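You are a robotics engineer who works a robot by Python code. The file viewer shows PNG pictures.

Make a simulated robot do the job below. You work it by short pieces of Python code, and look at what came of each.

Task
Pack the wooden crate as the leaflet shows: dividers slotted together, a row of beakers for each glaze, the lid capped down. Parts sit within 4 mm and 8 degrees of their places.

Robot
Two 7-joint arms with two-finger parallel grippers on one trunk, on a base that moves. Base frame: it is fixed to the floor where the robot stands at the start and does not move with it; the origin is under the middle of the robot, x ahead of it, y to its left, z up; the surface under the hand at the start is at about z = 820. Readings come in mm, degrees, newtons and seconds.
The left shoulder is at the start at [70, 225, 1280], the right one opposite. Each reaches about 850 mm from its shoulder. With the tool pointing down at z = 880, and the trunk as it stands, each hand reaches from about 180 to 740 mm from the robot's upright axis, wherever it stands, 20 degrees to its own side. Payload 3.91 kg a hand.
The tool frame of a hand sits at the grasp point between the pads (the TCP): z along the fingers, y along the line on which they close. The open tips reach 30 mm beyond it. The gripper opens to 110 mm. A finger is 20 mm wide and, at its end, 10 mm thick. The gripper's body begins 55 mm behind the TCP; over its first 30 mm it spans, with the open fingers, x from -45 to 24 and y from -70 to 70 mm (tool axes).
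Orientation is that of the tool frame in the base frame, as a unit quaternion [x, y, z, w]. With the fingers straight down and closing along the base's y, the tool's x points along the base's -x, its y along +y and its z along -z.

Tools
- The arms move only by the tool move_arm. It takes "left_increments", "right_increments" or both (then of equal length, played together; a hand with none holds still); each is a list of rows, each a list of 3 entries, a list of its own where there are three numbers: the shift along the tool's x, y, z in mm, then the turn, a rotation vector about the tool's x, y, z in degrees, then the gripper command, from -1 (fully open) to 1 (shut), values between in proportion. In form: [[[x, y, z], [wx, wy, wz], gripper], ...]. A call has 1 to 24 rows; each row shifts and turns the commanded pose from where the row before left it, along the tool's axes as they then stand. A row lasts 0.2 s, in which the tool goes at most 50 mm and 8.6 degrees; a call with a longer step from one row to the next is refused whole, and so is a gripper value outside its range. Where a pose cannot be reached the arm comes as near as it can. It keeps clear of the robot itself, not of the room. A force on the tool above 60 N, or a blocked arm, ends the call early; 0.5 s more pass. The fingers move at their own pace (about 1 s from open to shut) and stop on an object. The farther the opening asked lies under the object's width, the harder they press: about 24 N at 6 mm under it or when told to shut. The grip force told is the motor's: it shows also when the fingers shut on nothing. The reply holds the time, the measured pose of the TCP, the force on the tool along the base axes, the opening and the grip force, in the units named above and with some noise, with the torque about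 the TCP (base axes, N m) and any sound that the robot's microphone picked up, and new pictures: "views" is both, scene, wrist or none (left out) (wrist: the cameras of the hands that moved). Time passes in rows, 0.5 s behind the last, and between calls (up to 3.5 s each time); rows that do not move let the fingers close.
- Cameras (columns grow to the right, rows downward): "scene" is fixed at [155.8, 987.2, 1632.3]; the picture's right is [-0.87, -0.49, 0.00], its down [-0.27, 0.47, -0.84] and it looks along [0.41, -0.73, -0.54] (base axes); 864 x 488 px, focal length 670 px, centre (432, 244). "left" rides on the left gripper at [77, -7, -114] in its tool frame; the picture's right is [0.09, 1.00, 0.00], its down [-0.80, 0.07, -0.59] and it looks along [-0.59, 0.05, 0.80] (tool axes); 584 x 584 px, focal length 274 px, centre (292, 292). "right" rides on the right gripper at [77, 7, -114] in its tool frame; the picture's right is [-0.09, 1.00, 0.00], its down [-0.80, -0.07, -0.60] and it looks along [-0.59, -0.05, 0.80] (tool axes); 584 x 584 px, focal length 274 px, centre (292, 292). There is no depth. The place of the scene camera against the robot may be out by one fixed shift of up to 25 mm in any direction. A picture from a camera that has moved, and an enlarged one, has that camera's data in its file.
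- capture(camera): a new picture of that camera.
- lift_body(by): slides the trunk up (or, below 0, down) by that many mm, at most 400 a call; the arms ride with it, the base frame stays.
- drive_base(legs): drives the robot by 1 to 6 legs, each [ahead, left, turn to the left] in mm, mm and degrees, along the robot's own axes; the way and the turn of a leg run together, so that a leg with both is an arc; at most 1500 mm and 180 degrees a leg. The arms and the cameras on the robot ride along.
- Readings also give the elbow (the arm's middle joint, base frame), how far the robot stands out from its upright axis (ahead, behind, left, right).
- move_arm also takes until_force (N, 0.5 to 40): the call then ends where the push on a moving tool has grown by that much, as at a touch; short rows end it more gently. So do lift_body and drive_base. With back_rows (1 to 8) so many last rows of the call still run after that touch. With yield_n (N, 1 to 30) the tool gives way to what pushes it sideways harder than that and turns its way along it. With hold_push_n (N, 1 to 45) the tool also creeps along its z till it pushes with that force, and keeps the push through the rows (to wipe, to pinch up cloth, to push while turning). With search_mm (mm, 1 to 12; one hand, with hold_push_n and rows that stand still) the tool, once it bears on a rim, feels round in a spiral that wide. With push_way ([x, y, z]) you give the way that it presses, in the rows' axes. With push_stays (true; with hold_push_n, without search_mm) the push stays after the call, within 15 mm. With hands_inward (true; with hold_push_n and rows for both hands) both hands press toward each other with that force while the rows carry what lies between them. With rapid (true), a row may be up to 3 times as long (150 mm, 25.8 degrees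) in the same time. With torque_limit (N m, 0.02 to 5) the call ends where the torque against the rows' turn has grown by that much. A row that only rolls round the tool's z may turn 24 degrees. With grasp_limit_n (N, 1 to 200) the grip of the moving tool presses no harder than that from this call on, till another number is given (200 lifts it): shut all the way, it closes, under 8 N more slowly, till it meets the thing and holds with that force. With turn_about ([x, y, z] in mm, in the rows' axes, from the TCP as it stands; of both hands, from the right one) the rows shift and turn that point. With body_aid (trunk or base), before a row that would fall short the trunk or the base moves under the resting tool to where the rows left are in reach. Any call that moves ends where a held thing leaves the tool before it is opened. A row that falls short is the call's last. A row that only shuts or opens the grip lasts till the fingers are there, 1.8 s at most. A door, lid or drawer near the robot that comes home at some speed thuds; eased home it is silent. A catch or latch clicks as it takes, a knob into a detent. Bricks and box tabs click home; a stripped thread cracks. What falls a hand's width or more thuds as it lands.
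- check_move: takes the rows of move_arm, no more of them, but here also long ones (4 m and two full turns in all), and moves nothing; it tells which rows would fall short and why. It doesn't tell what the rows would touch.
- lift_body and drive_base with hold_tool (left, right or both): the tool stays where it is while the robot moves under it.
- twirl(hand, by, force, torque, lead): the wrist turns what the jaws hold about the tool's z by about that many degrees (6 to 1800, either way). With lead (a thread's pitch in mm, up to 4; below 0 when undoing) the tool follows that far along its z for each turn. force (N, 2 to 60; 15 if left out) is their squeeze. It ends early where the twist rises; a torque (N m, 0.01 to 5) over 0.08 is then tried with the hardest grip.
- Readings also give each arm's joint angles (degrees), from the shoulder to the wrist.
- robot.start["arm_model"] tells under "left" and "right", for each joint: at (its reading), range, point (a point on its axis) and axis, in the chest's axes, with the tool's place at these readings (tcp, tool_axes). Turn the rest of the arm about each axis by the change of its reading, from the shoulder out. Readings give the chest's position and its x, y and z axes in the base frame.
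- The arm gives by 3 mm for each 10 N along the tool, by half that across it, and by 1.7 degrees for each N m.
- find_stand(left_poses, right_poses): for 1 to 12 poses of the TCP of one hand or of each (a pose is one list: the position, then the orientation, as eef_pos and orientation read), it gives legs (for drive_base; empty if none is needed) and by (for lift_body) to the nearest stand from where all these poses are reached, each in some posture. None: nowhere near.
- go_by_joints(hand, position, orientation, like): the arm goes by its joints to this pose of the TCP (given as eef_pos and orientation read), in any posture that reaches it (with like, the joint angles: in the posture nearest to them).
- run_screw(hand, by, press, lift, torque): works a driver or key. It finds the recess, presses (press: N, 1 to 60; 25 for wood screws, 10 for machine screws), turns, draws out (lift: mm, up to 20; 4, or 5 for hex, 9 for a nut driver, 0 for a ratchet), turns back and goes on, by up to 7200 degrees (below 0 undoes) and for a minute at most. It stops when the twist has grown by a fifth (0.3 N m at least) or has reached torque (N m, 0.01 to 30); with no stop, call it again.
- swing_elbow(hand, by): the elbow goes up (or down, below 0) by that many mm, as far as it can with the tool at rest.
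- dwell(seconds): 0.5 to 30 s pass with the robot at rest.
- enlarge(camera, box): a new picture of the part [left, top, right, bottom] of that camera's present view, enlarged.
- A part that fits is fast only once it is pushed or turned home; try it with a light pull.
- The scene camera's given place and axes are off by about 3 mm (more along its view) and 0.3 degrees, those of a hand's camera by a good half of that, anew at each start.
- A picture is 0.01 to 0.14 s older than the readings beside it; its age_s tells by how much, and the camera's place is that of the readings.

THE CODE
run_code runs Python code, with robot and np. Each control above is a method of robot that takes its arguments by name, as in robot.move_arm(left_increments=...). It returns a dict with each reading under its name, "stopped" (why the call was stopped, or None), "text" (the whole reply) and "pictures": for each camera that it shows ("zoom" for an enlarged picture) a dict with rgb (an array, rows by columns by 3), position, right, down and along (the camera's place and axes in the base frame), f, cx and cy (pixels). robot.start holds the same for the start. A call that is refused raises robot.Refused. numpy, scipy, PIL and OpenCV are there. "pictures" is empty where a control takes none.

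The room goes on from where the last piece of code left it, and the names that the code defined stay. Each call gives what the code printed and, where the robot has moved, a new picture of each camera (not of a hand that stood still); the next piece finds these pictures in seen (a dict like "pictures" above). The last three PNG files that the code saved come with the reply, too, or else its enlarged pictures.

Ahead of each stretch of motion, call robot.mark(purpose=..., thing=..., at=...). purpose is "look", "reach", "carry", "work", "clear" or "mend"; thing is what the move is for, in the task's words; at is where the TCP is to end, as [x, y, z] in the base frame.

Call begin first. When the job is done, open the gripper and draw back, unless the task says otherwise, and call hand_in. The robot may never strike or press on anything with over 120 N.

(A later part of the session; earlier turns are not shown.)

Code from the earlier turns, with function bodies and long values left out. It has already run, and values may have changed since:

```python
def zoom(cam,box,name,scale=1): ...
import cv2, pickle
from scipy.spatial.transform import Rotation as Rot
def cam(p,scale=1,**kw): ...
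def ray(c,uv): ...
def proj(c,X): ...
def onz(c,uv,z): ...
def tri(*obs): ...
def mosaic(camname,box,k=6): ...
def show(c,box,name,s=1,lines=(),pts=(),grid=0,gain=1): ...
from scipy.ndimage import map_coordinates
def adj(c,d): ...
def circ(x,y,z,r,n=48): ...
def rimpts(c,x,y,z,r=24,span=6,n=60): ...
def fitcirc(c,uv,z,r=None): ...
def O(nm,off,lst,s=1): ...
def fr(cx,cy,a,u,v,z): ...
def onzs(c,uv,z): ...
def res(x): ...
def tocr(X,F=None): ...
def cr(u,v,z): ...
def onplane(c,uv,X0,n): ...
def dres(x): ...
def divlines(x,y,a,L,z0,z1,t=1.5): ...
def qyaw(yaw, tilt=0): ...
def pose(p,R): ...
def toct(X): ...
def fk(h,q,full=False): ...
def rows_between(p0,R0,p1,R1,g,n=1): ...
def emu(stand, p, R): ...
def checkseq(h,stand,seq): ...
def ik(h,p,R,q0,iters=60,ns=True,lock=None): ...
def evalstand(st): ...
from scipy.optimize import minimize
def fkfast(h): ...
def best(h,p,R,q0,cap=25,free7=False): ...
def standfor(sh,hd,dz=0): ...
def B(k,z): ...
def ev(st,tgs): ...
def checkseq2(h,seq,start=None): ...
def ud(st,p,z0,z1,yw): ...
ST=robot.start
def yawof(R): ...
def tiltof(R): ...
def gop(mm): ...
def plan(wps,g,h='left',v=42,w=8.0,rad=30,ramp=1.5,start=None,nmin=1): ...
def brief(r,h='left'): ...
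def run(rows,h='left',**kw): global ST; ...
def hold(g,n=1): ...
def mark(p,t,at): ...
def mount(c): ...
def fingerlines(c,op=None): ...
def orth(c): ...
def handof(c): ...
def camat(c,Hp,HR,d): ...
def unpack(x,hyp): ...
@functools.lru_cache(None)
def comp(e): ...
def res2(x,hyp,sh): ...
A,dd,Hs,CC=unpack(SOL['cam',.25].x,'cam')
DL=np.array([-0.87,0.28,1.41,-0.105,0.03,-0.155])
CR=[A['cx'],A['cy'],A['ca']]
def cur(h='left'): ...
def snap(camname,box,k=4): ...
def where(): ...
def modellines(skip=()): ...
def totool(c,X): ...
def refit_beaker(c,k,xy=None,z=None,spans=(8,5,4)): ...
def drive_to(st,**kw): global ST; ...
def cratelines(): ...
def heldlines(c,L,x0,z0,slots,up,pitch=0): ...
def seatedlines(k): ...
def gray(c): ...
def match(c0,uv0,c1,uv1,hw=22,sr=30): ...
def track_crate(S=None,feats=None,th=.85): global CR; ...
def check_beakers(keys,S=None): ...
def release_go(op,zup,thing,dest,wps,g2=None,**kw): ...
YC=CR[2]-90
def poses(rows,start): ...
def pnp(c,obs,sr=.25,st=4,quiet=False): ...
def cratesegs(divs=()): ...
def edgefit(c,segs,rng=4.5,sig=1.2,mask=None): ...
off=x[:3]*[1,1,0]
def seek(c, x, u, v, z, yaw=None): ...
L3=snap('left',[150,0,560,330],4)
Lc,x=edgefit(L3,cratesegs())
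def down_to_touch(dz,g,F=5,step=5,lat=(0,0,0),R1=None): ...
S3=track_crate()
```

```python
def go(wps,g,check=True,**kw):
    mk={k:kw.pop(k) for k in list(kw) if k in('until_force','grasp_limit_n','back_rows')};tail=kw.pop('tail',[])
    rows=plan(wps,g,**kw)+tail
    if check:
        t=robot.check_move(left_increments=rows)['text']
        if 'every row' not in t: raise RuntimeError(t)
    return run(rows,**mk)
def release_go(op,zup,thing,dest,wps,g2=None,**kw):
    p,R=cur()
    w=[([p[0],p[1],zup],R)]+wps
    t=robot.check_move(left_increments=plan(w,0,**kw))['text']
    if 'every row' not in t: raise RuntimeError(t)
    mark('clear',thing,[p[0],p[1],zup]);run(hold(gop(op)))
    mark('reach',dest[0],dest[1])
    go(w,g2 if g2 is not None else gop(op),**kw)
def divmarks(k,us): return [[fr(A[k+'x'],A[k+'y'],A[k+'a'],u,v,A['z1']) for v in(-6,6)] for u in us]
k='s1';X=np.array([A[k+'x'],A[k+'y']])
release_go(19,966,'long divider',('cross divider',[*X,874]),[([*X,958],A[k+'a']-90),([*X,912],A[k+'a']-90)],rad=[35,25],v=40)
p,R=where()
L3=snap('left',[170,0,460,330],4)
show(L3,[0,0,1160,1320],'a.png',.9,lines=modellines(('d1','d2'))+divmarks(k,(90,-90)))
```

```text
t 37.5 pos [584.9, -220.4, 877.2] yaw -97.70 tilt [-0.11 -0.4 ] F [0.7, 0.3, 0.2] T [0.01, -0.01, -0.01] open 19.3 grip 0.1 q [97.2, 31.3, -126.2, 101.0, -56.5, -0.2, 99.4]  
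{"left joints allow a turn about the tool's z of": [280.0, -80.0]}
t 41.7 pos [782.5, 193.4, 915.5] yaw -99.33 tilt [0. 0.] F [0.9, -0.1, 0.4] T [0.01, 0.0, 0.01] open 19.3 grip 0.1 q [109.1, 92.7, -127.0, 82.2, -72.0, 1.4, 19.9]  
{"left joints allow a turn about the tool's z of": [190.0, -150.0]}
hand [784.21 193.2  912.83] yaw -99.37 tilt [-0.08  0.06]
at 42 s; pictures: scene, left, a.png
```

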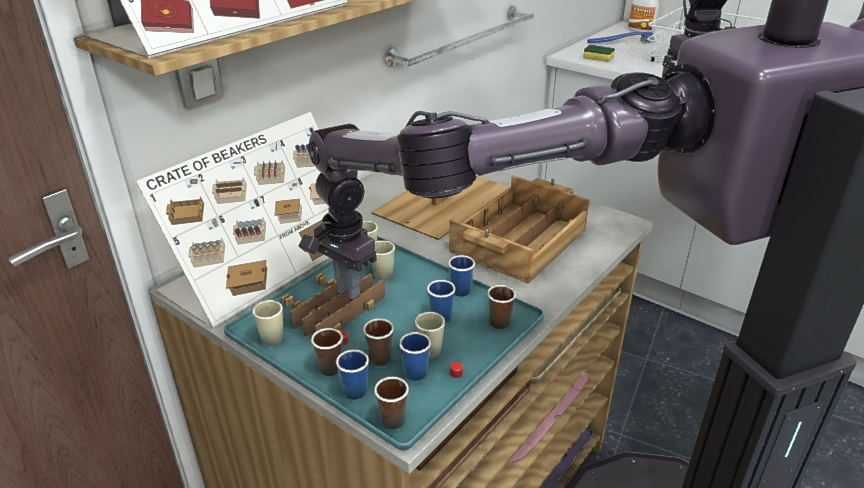

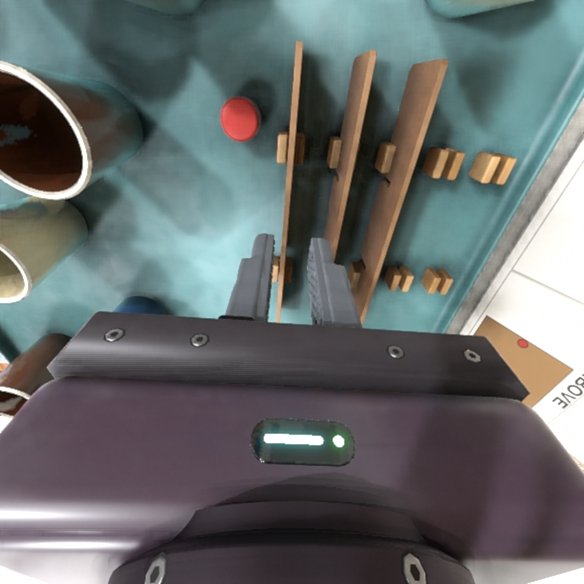

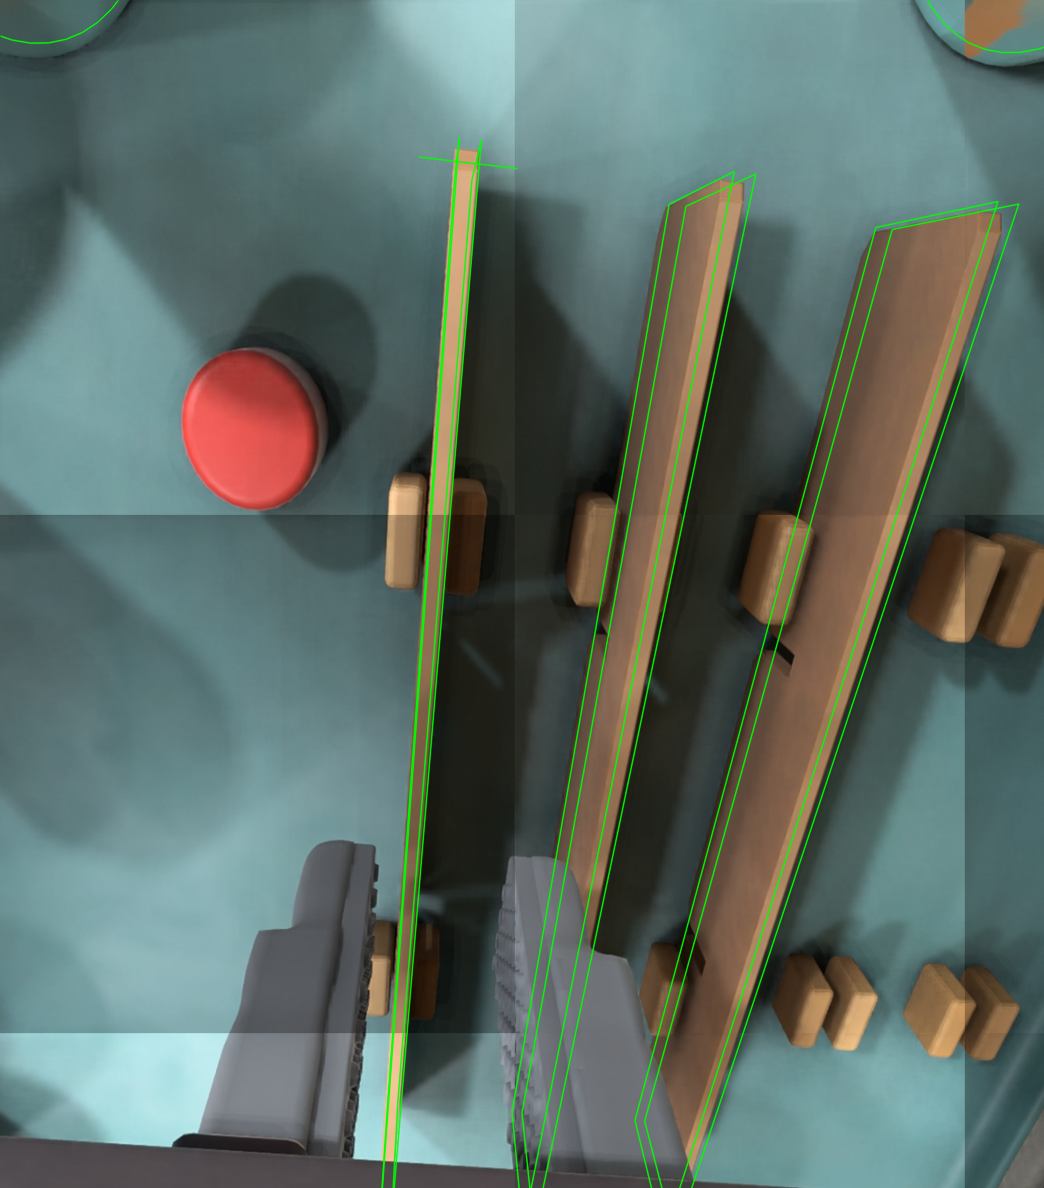

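```python
def divsegs(keys):
    S=[]
    for k in keys:
        F=lambda u,v,z:fr(A[k+'x'],A[k+'y'],A[k+'a'],u,v,z)
        L=A['Ls']
        for v in(-1.45,1.45):
            S.append((F(-L+3,v,A['z1']),F(L-3,v,A['z1']),3,1))
        S.append((F(L,-1.45,A['z0']+3),F(L,-1.45,A['z1']-3),1.5,1))
        for i in range(6): S.append((F(L,-1.2,A['z1']-2.2),F(L,1.2,A['z1']-2.2),.5,1))
    return S
Lc,x=edgefit(L3,divsegs(['s1','s2','s3']),mask=lambda o:(o[:,1]>228)&(np.abs(o[:,0]-293)<65))
show(Lc,[0,0,1160,1320],'a.png',.9,lines=modellines(('d1','d2'))+divmarks(k,(90,-90)))
```

```text
corr [ 0.5   0.56  2.19 -0.02  0.11 -0.05] score 0.65 (median 0.19) n 356 | true hand in crate [438.31 112.37 915.03] yaw-crate -91.81 tilt [-0.18  0.04]
at 42 s; pictures: a.png
```

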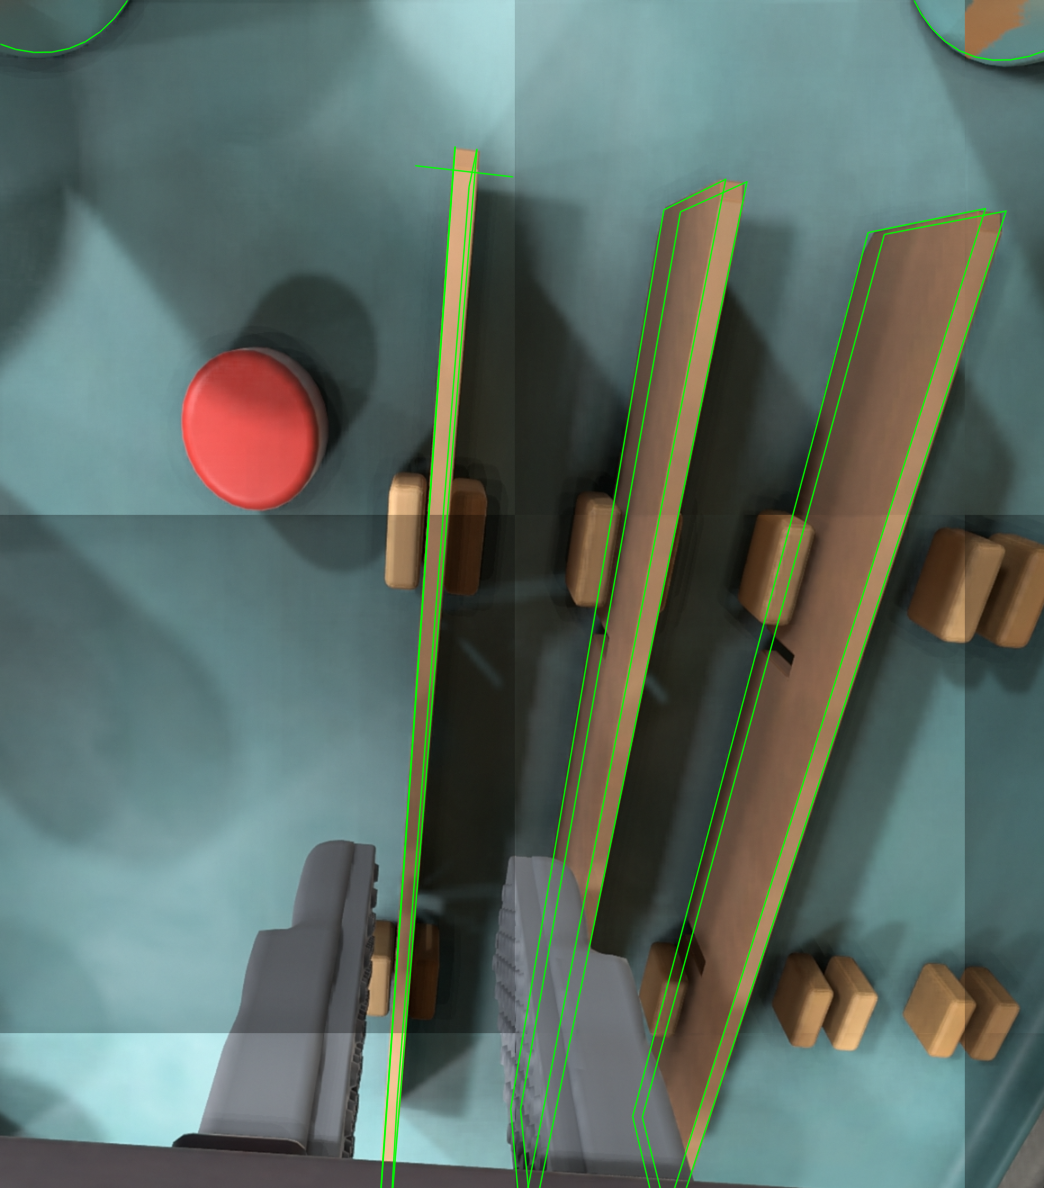

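```python
def grab_short(k,x,keys):
    X=np.array([A[k+'x'],A[k+'y']]);yw=A[k+'a']-90
    go([(np.r_[X,895]-x[:3],yw),(np.r_[X,874.4]-x[:3],yw)],gop(19),v=20,rad=8)
    c=snap('left',[230,0,510,310],4);d,x2=edgefit(c,divsegs(keys),mask=lambda o:(o[:,1]>228)&(np.abs(o[:,0]-293)<65))
    e=np.r_[X,874.4]-d['tcp'];et=d['Rt'].inv().apply(e);print('error in tool axes',et)
    return d,x2,et
Lc,x2,et=grab_short('s1',x,['s1','s2','s3'])
show(Lc,[0,0,1120,1240],'a.png',.9,lines=modellines(('d1','d2'))+divmarks(k,(90,-90)))
```

```text
t 43.1 pos [778.6, 194.9, 873.9] yaw -99.33 tilt [0. 0.] F [0.3, 0.8, -0.6] T [0.01, -0.01, -0.03] open 19.3 grip 0.0 q [103.3, 90.0, -130.9, 81.0, -62.6, 4.1, 21.8]  
{"left joints allow a turn about the tool's z of": [190.0, -150.0]}
corr [ 1.09  0.37  0.39 -0.06  0.14 -0.09] score 0.56 (median 0.15) n 283 | true hand in crate [439.95 106.86 874.49] yaw-crate -91.83 tilt [-0.24  0.02]
error in tool axes [-0.55  0.93  0.09]
at 43 s; pictures: scene, left, a.png
```

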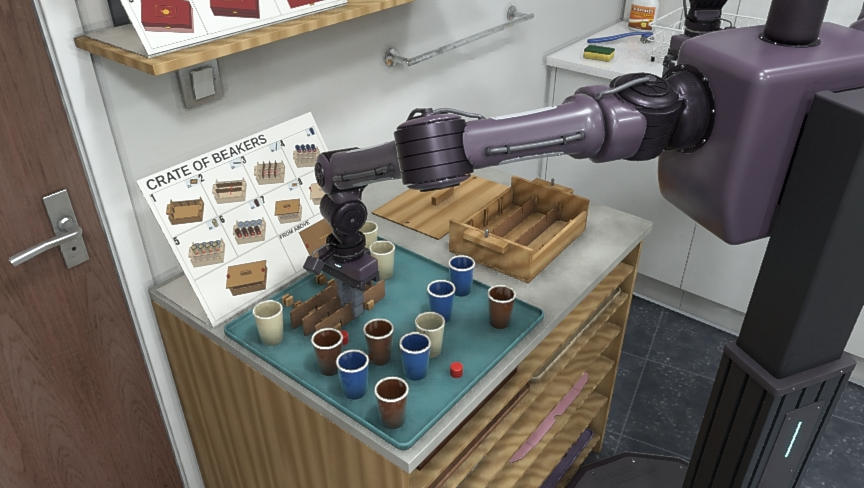

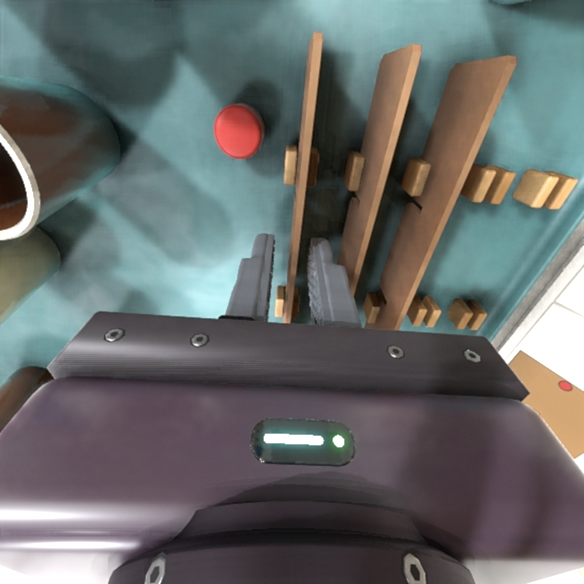

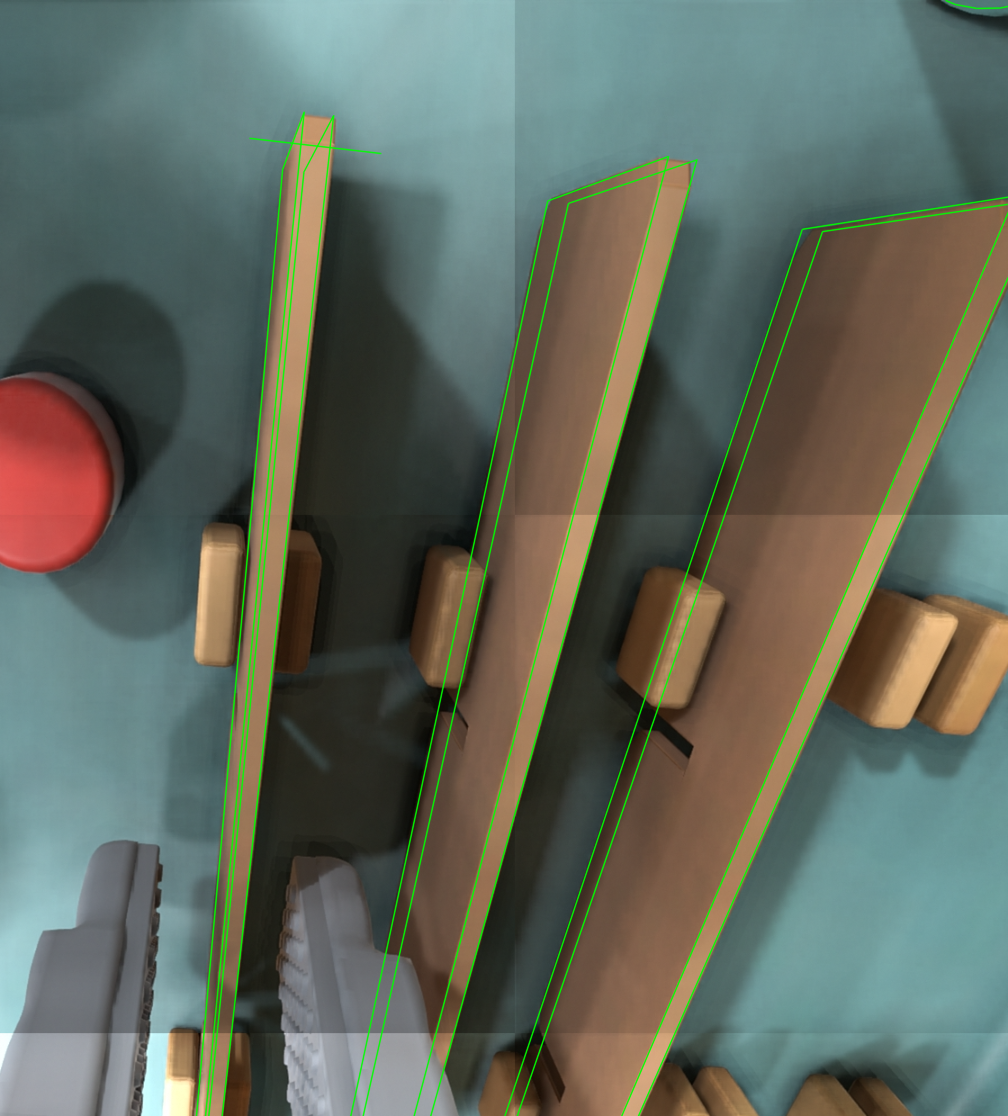

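```python
def smask(o): return ((o[:,1]>228)&(np.abs(o[:,0]-293)<45))|((np.abs(o[:,0]-(318-o[:,1]*.097))<13)&(o[:,1]>25))
def longsegs():
    S=[];z=A['zf']+42
    for v in(-31.5,31.5):
        for t in(-1.5,1.5):
            for a,b in((-120,-68),(-58,-5),(5,58),(68,120)): S.append((cr(a,v+t,z),cr(b,v+t,z),5,1))
    return S
def carry_short(u,et,xc=np.zeros(3)):
    run([[[0,round(float(et[1])*.7,2),0],[0,0,0],gop(19)]]+hold(1) if abs(et[1])>.7 else hold(1))
    p,R=cur();Y=CR[2]-180
    mark('carry','cross divider',cr(u,0,877))
    T=cr(u,-et[0],0)-xc*[1,1,0]
    go([([p[0],p[1],915],R),([p[0]-3,p[1]-10,985],R),([T[0],T[1],985],Y),([T[0],T[1],932],Y)],1,rad=[10,30,22],v=38)
    c=snap('left',[0,0,584,335],3);d,x=edgefit(c,cratesegs()+longsegs(),mask=smask)
    show(d,[0,0,1752,1005],'a.png',.9,lines=cratelines()+heldlines(d,92,et[0],8,(),False)+[{'c':(255,0,0),'p':d['tcp']+d['Rt'].apply([[et[0]+90,-5,8],[et[0]+90,5,8]])}])
    return d,x
Lc,x=carry_short(-63,et)
```

```text
t 44.0 pos [779.2, 194.5, 874.7] yaw -99.33 tilt [-0.16  0.01] F [0.2, 0.4, 0.2] T [0.0, -0.02, 0.01] open 2.6 grip 24.0 q [103.3, 89.9, -130.9, 80.8, -62.7, 4.3, 21.8]  
{"left joints allow a turn about the tool's z of": [190.0, -150.0]}
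Traceback (most recent call last):
  File "code44", line 18, in <module>
    Lc,x=carry_short(-63,et)
         ~~~~~~~~~~~^^^^^^^^
  File "code44", line 14, in carry_short
    go([([p[0],p[1],915],R),([p[0]-3,p[1]-10,985],R),([T[0],T[1],985],Y),([T[0],T[1],932],Y)],1,rad=[10,30,22],v=38)
    ~~^^^^^^^^^^^^^^^^^^^^^^^^^^^^^^^^^^^^^^^^^^^^^^^^^^^^^^^^^^^^^^^^^^^^^^^^^^^^^^^^^^^^^^^^^^^^^^^^^^^^^^^^^^^^^^
  File "code41", line 7, in go
    if 'every row' not in t: raise RuntimeError(t)
                             ^^^^^^^^^^^^^^^^^^^^^
RuntimeError: left hand would fall short: row 16, 17, 18, 19 (row 16: joint 1, 2 at its end (1 is at the shoulder); short by 25.0 mm and 4.0 degrees; another posture of the arm reaches the last pose; with body_aid the robot looks for a place from which the rows are in reach)
at 44 s; pictures: scene, left
```

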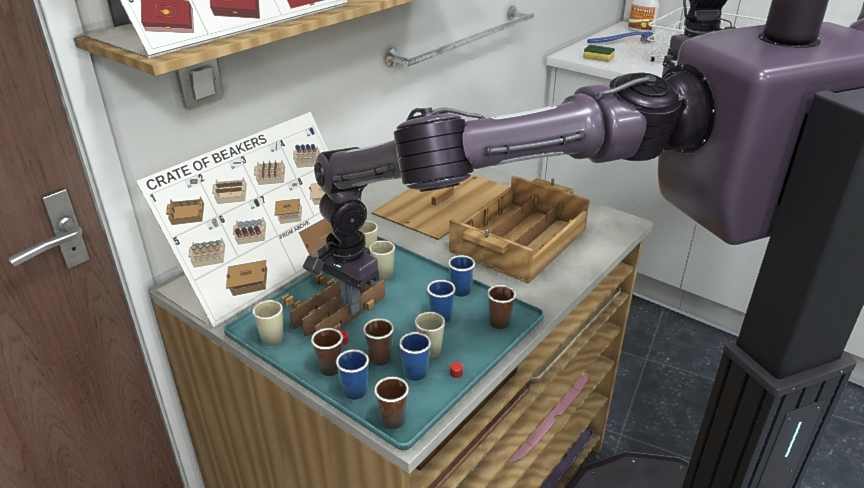

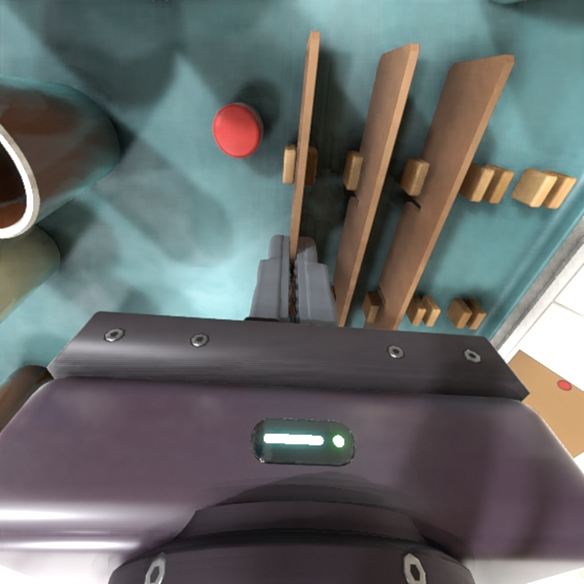

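```python
p,R=cur();Y=CR[2]-180
def chk(wps,**kw):
    rows=plan(wps,1,**kw);t=robot.check_move(left_increments=rows[:24])['text'];return len(rows),t[:150]
T=cr(-63,0,0)
base=[([p[0],p[1],915],R),([p[0]-3,p[1]-10,985],R),([T[0],T[1],985],Y),([T[0],T[1],932],Y)]
rows=plan(base,1,rad=[10,30,22],v=38)
def chestT(s=None):
    s=s or ST;return np.array(s['chest position']),Rot.from_matrix(np.array(s['chest axes']).T)
cp,cR=chestT();q=np.array(ST['left_joint angles'])
for i,(pp,RR) in enumerate(poses(rows,(p,R))):
    q,e,mg=ik('left',cR.inv().apply(pp-cp),cR.inv()*RR,q,ns=False);print(i+1,tocr(pp),q,round(e,1))
for u in(-63,0,63):
  for zc in(985,965):
    T=cr(u,0,0);print(u,zc,chk([([p[0],p[1],915],R),([p[0]-3,p[1]-10,zc],R),([T[0],T[1],zc],Y),([T[0],T[1],932],Y)],rad=[10,30,22],v=38))
T=cr(-63,0,0)
print('slow',chk(base,rad=[10,30,22],v=31))
print('one row',robot.check_move(left_increments=rows_between(p,R,p+[0,0,110],R,1)+rows_between(p+[0,0,110],R,[T[0],T[1],985],qyaw(Y),1))['text'])
```

```text
1 [440.05 106.87 889.09] [ 104.66   90.07 -129.55   80.34  -65.61    3.9    21.13] 0.0
2 [438.5  106.62 925.48] [ 109.19   93.14 -125.12   82.45  -74.24    0.91   19.75] 0.0
3 [432.8  105.69 961.48] [ 112.72   94.8  -120.58   84.55  -82.12   -1.23   20.08] 0.0
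4 [407.96 100.56 984.38] [ 108.23   94.3  -112.37   89.26  -84.     -1.41   21.24] 11.5
5 [372.32  92.96 985.  ] [ 105.92   92.36 -110.78   94.48  -84.     -1.13   21.89] 8.0
6 [336.65  85.34 985.  ] [ 105.7    89.64 -111.33   98.79  -84.     -0.85   22.4 ] 3.5
7 [300.98  77.72 985.  ] [ 105.28   86.13 -111.72  102.25  -83.65   -0.45   22.81] 0.0
8 [265.3   70.11 985.  ] [ 104.75   81.9  -111.96  104.85  -82.56    0.06   23.09] 0.0
9 [229.63  62.49 985.  ] [ 104.13   77.02 -112.    106.59  -81.41    0.63   23.14] 0.0
10 [193.96  54.87 985.  ] [ 103.44   71.62 -111.84  107.46  -80.27    1.27   22.88] 0.0
11 [158.29  47.26 985.  ] [ 102.7    65.81 -111.48  107.44  -79.21    1.98   22.19] 0.0
12 [122.62  39.64 985.  ] [ 101.97   59.69 -110.99  106.55  -78.28    2.75   20.98] 0.0
13 [ 86.95  32.03 985.  ] [ 101.27   53.38 -110.43  104.79  -77.49    3.6    19.17] 0.0
14 [ 51.28  24.41 985.01] [ 100.64   46.93 -109.89  102.19  -76.82    4.55   16.69] 0.0
15 [ 15.6   16.8  985.01] [ 100.1    40.39 -109.44   98.75  -76.26    5.65   13.51] 0.0
16 [-20.07   9.18 985.01] [  99.65   33.76 -109.16   94.48  -75.77    6.92    9.62] 0.0
17 [-55.11   1.7  981.51] [  98.95   27.08 -109.3    89.31  -74.99    8.15    5.06] 0.0
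18 [-63.     0.01 947.64] [  95.49   24.71 -111.1    86.22  -71.64    6.19    3.28] 0.0
19 [-63.     0.01 932.01] [  93.9    24.21 -111.91   85.13  -70.13    5.23    2.85] 0.0
-63 985 (19, 'left hand would fall short: row 16, 17, 18, 19 (row 16: joint 1, 2 at its end (1 is at the shoulder); short by 25.0 mm and 4.0 degrees; another postur')
-63 965 (18, 'every row is in reach')
0 985 (17, 'left hand would fall short: row 16, 17 (row 16: joint 1, 2 at its end (1 is at the shoulder); short by 25.0 mm and 1.0 degrees; another posture of the')
0 965 (16, 'every row is in reach')
63 985 (16, 'every row is in reach')
63 965 (15, 'every row is in reach')
slow (23, 'left hand would fall short: row 19, 20, 21, 22, 23 (row 19: joint 1, 2 at its end (1 is at the shoulder); short by 12.0 mm and 2.0 degrees; another po')
one row left hand would fall short: row 2 (row 2: joint 1, 2 at its end (1 is at the shoulder); short by 72.0 mm and 12.0 degrees; another posture of the arm reaches the last pose; with body_aid the robot looks for a place from which the rows are in reach)
at 44 s; pictures: scene
```

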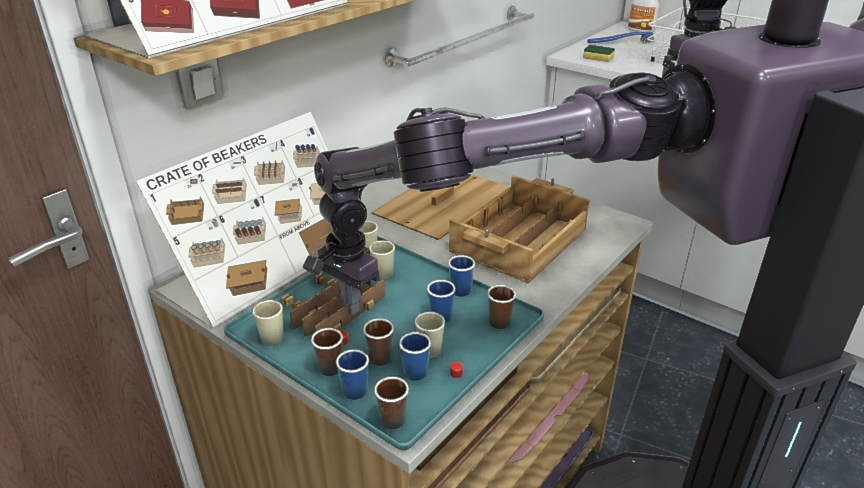

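```python
def seqcheck(seq,dz):
    p0,R0=cur();rows=[]
    for pp,yw in seq:
        p1=np.array(pp,float)-[0,0,dz];R1=qyaw(yw);rows+=rows_between(p0,R0,p1,R1,1);p0,R0=p1,R1
    t=robot.check_move(left_increments=rows)['text'];return 'ok' if 'every row' in t else t[28:110]
def U(pp,z0,z1,yw): return [([pp[0],pp[1],z1],yw),([pp[0],pp[1],z0],yw),([pp[0],pp[1],z1],yw)]
def Bk(k): return [A[k+'x'],A[k+'y']]
p,R=cur()
for dz in(25,40,55):
    pre=[([p[0],p[1],980],-99.4)]+U(cr(-63,0,0),877,980,-187.6)
    print(dz,'s',seqcheck(pre+U(Bk('s3'),874,980,-99.4)+U(cr(63,0,0),877,980,-187.6),dz))
    for k,(u,v),yw in[('bD',(-94.5,63),-97.6),('cC',(-94.5,0),-66),('cA',(94.5,0),-128),('cD',(31.5,0),-128),('rD',(-94.5,-63),-66),('rC',(31.5,-63),-128),('bB',(94.5,63),-97.6)]:
        print(dz,k,seqcheck(pre+U(Bk(k),907,1000,yw)+U(cr(u,v,0),910,1000,yw),dz))
```

```text
25 s ok
25 bD ok
25 cC ok
25 cA ok
25 cD ok
25 rD ok
25 rC ok
25 bB ok
40 s ok
40 bD ok
40 cC ok
40 cA ok
40 cD ok
40 rD ok
40 rC ok
40 bB ok
55 s ok
55 bD ok
55 cC ok
55 cA ok
55 cD ok
55 rD ok
55 rC ok
55 bB ok
at 44 s; pictures: scene
```

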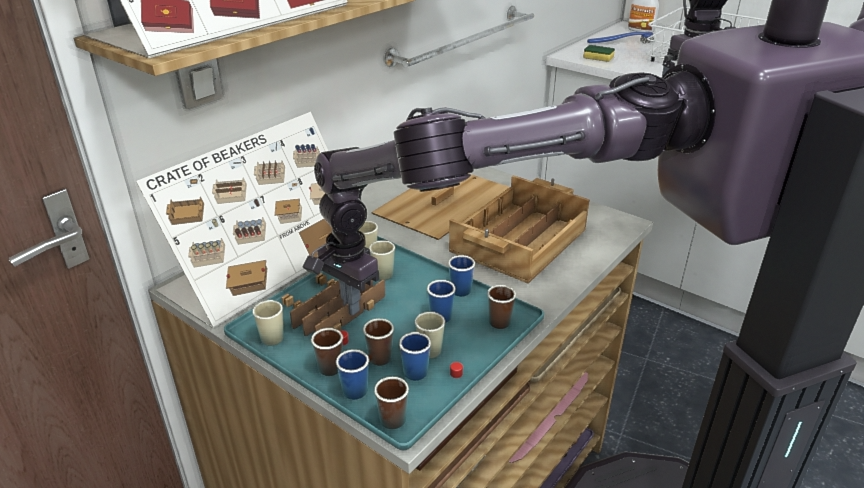

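```python
def endoffset(c):
    pass
def carry_short(u,et,xc=np.zeros(3),low=True):
    p,R=cur();Y=CR[2]-180
    T=cr(u,-et[0],0)-xc*[1,1,0]
    go(([([p[0],p[1],915],R)] if low else [])+[([p[0]-3,p[1]-10,982],R),([T[0],T[1],982],Y),([T[0],T[1],932],Y)],1,rad=([10] if low else [])+[30,22],v=38)
    c=snap('left',[0,0,584,335],3);d,x=edgefit(c,cratesegs()+longsegs(),mask=smask)
    show(d,[0,0,1752,1005],'a.png',.9,lines=cratelines()+heldlines(d,92,et[0],8,(),False)+[{'c':(255,0,0),'p':d['tcp']+d['Rt'].apply([[et[0]+90,-5,8],[et[0]+90,5,8]])}])
    return d,x
mark('carry','cross divider',cr(-63,0,877))
ST=robot.lift_body(by=50);brief(ST)
Lc,x=carry_short(-63,et,np.array([1.2,-1.2,0]),low=False)
```

```text
t 45.2 pos [778.3, 195.2, 924.0] yaw -99.33 tilt [-0.16  0.01] F [0.5, -0.3, 0.5] T [0.01, 0.01, 0.0] open 2.6 grip 24.4 q [102.4, 90.0, -129.9, 80.9, -62.8, 4.2, 21.7]  
t 49.1 pos [602.1, -288.8, 934.5] yaw -187.80 tilt [0.35 0.09] F [0.5, 0.4, 0.9] T [0.02, 0.01, -0.01] open 2.6 grip 24.3 q [90.8, 22.0, -116.8, 84.0, -63.8, 2.9, 4.3]  
{"left joints allow a turn about the tool's z of": [190.0, -180.0]}
corr [0.06 0.3  0.55 0.12 0.03 0.05] score 0.63 (median 0.29) n 588 | true hand in crate [-64.14  -3.97 933.03] yaw-crate -179.83 tilt [0.44 0.25]
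at 49 s; pictures: scene, right, left, a.png
```

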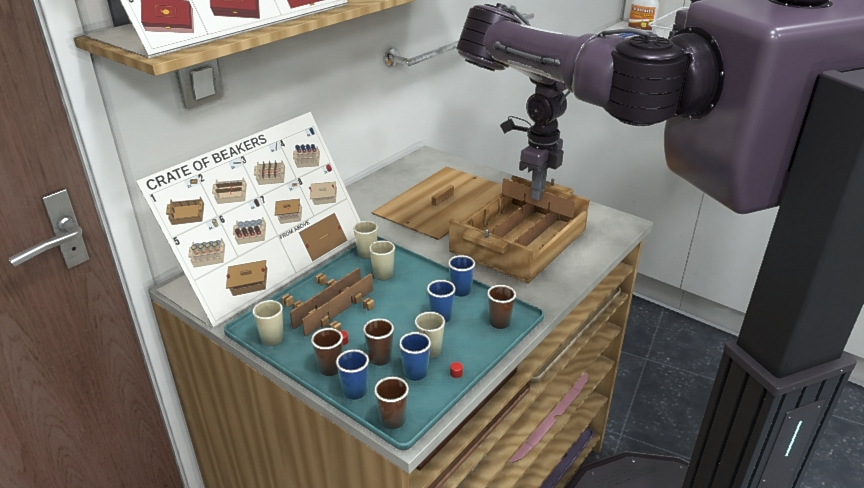

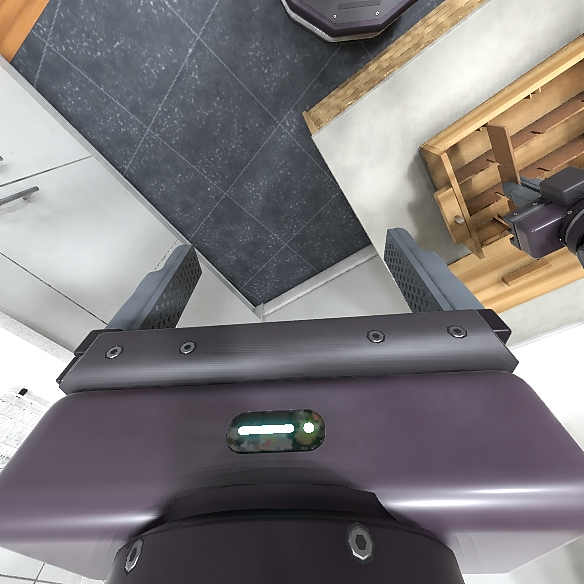

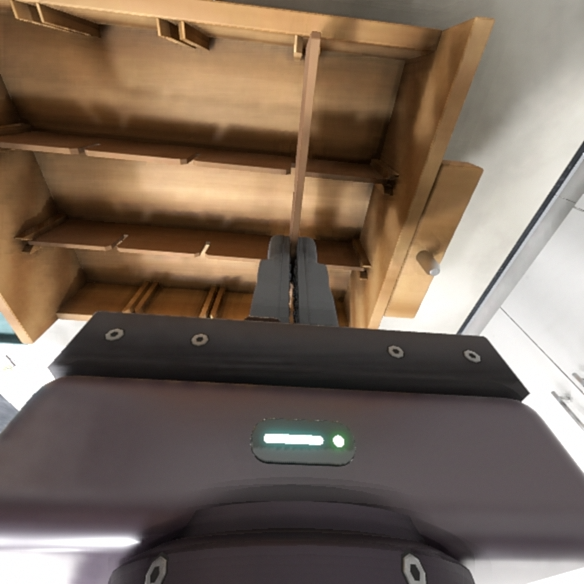

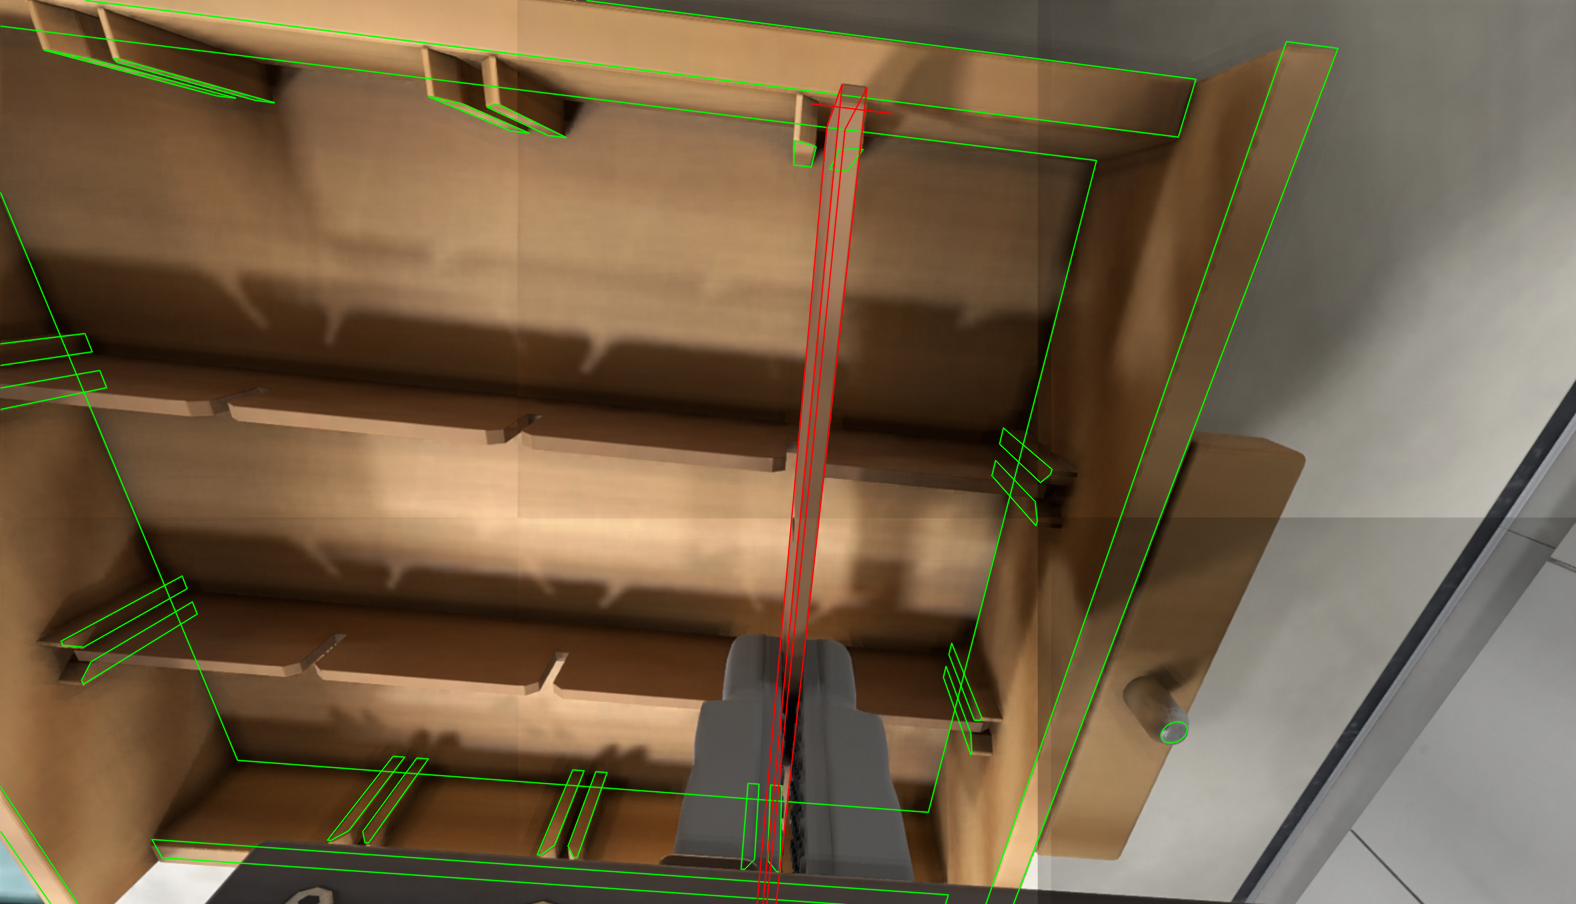

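```python
def halfR(Rt,Y,gain=.6):
    p,R=cur();dR=(qyaw(Y)*Rt.inv()).as_rotvec();return Rot.from_rotvec(dR*gain)*R
def short_fit(et):
    c=snap('left',[0,0,584,335],3);d,x=edgefit(c,cratesegs()+longsegs(),mask=smask)
    show(d,[0,0,1752,1005],'a.png',.9,lines=cratelines()+heldlines(d,92,et[0],8,(),False)+[{'c':(255,0,0),'p':d['tcp']+d['Rt'].apply([[et[0]+90,-5,8],[et[0]+90,5,8]])}])
    bot=tocr(d['tcp']+d['Rt'].apply([et[0],0,50]));print('divider bottom centre',bot)
    return d,x,bot
def lat_for(bot,u,v=0): return cr(u,v,0)-cr(bot[0],bot[1],0)
bot=tocr(Lc['tcp']+Lc['Rt'].apply([et[0],0,50]));p,R=cur()
go([(p+lat_for(bot,-63)*.9+[0,0,876.5-bot[2]],halfR(Lc['Rt'],CR[2]-180))],1,v=4,ramp=0,until_force=3)
Lc,x,bot=short_fit(et)
```

```text
t 50.5 pos [606.9, -286.9, 925.7] yaw -187.91 tilt [-0.01 -0.11] F [1.0, -0.8, -0.1] T [-0.01, -0.02, 0.01] open 2.6 grip 24.2 q [90.1, 22.4, -117.2, 83.0, -62.8, 3.1, 2.6]  
{"left joints allow a turn about the tool's z of": [190.0, -180.0]}
corr [ 0.09  0.4   0.24 -0.03 -0.07 -0.02] score 0.60 (median 0.28) n 576 | true hand in crate [-60.62  -0.39 926.61] yaw-crate -180.32 tilt [ 0.02 -0.03]
divider bottom centre [-60.65  -0.92 876.61]
at 51 s; pictures: scene, left, a.png
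```

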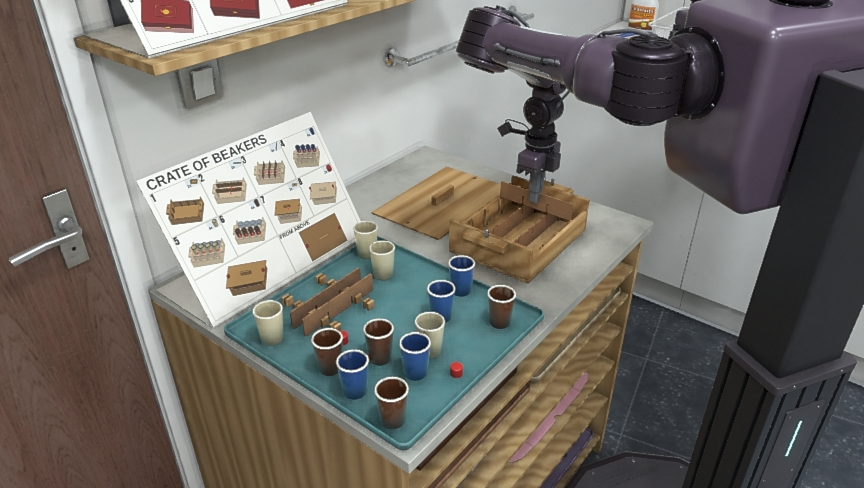

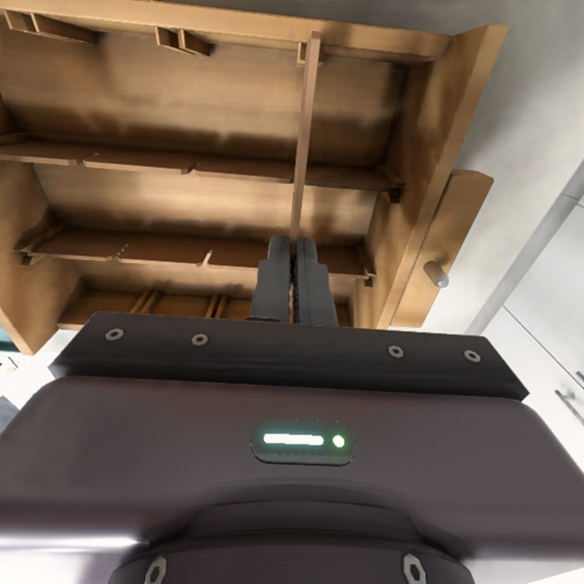

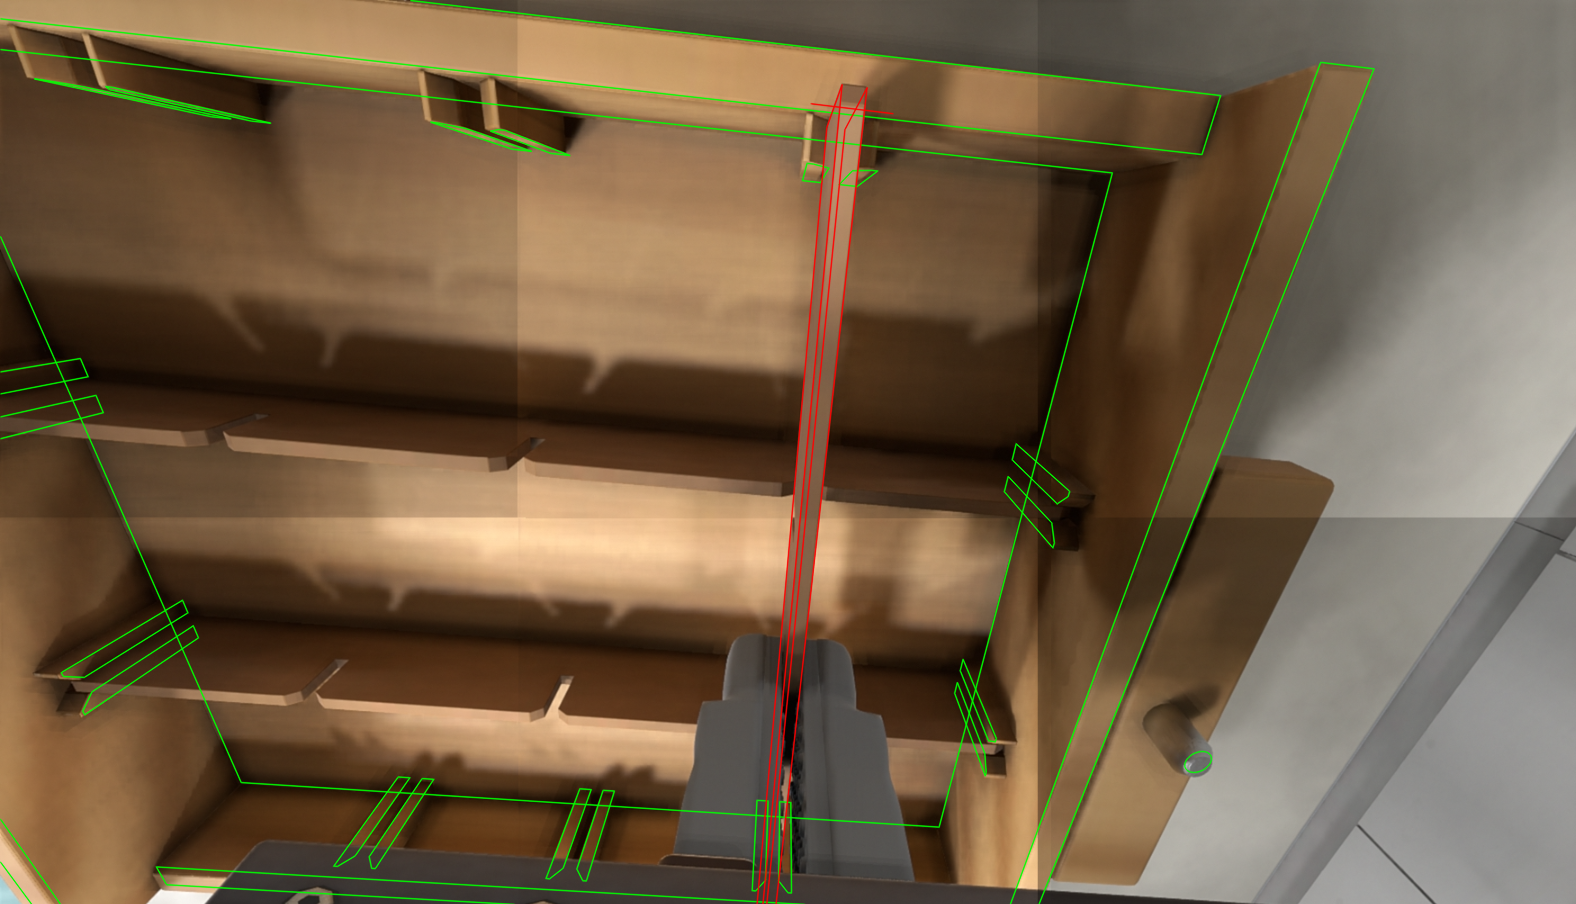

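```python
def insert_short(u,bot,gain=.75):
    p,R=cur();l=lat_for(bot,u)*gain
    go([(p+l+[0,0,-2.5],R),(p+l+[0,0,826-3-bot[2]],R)],1,v=4.5,rad=1,ramp=0,until_force=5,check=False)
    return short_fit(et)
Lc,x,bot=insert_short(-63,bot)
S3=track_crate();show(S3,[0,0,960,750],'b.png',1.3,lines=seatedlines(('s',-63)))
```

```text
t 52.8 pos [608.1, -289.2, 894.7] yaw -187.91 tilt [0. 0.] F [0.0, 0.1, 0.5] T [-0.01, -0.04, 0.03] open 2.6 grip 23.9 q [86.4, 20.5, -118.3, 78.5, -60.3, 2.2, 0.8] STOP stopped in row 9 (left hand): the force on the tool changed by as much as was asked; the commanded pose now lies on the row's line, as far along as the tool got
{"left joints allow a turn about the tool's z of": [190.0, -190.0]}
corr [-0.57 -0.34 -0.58  0.13  0.02 -0.02] score 0.58 (median 0.24) n 425 | true hand in crate [-63.29   0.82 894.96] yaw-crate -180.26 tilt [-0.12  0.18]
divider bottom centre [-63.15   0.14 844.97]
crate [ 615.6  -225.63   -7.49] moved [ 0.92 -0.08  0.05] n 6 rms 0.79
at 53 s; pictures: scene, left, a.png, b.png
```

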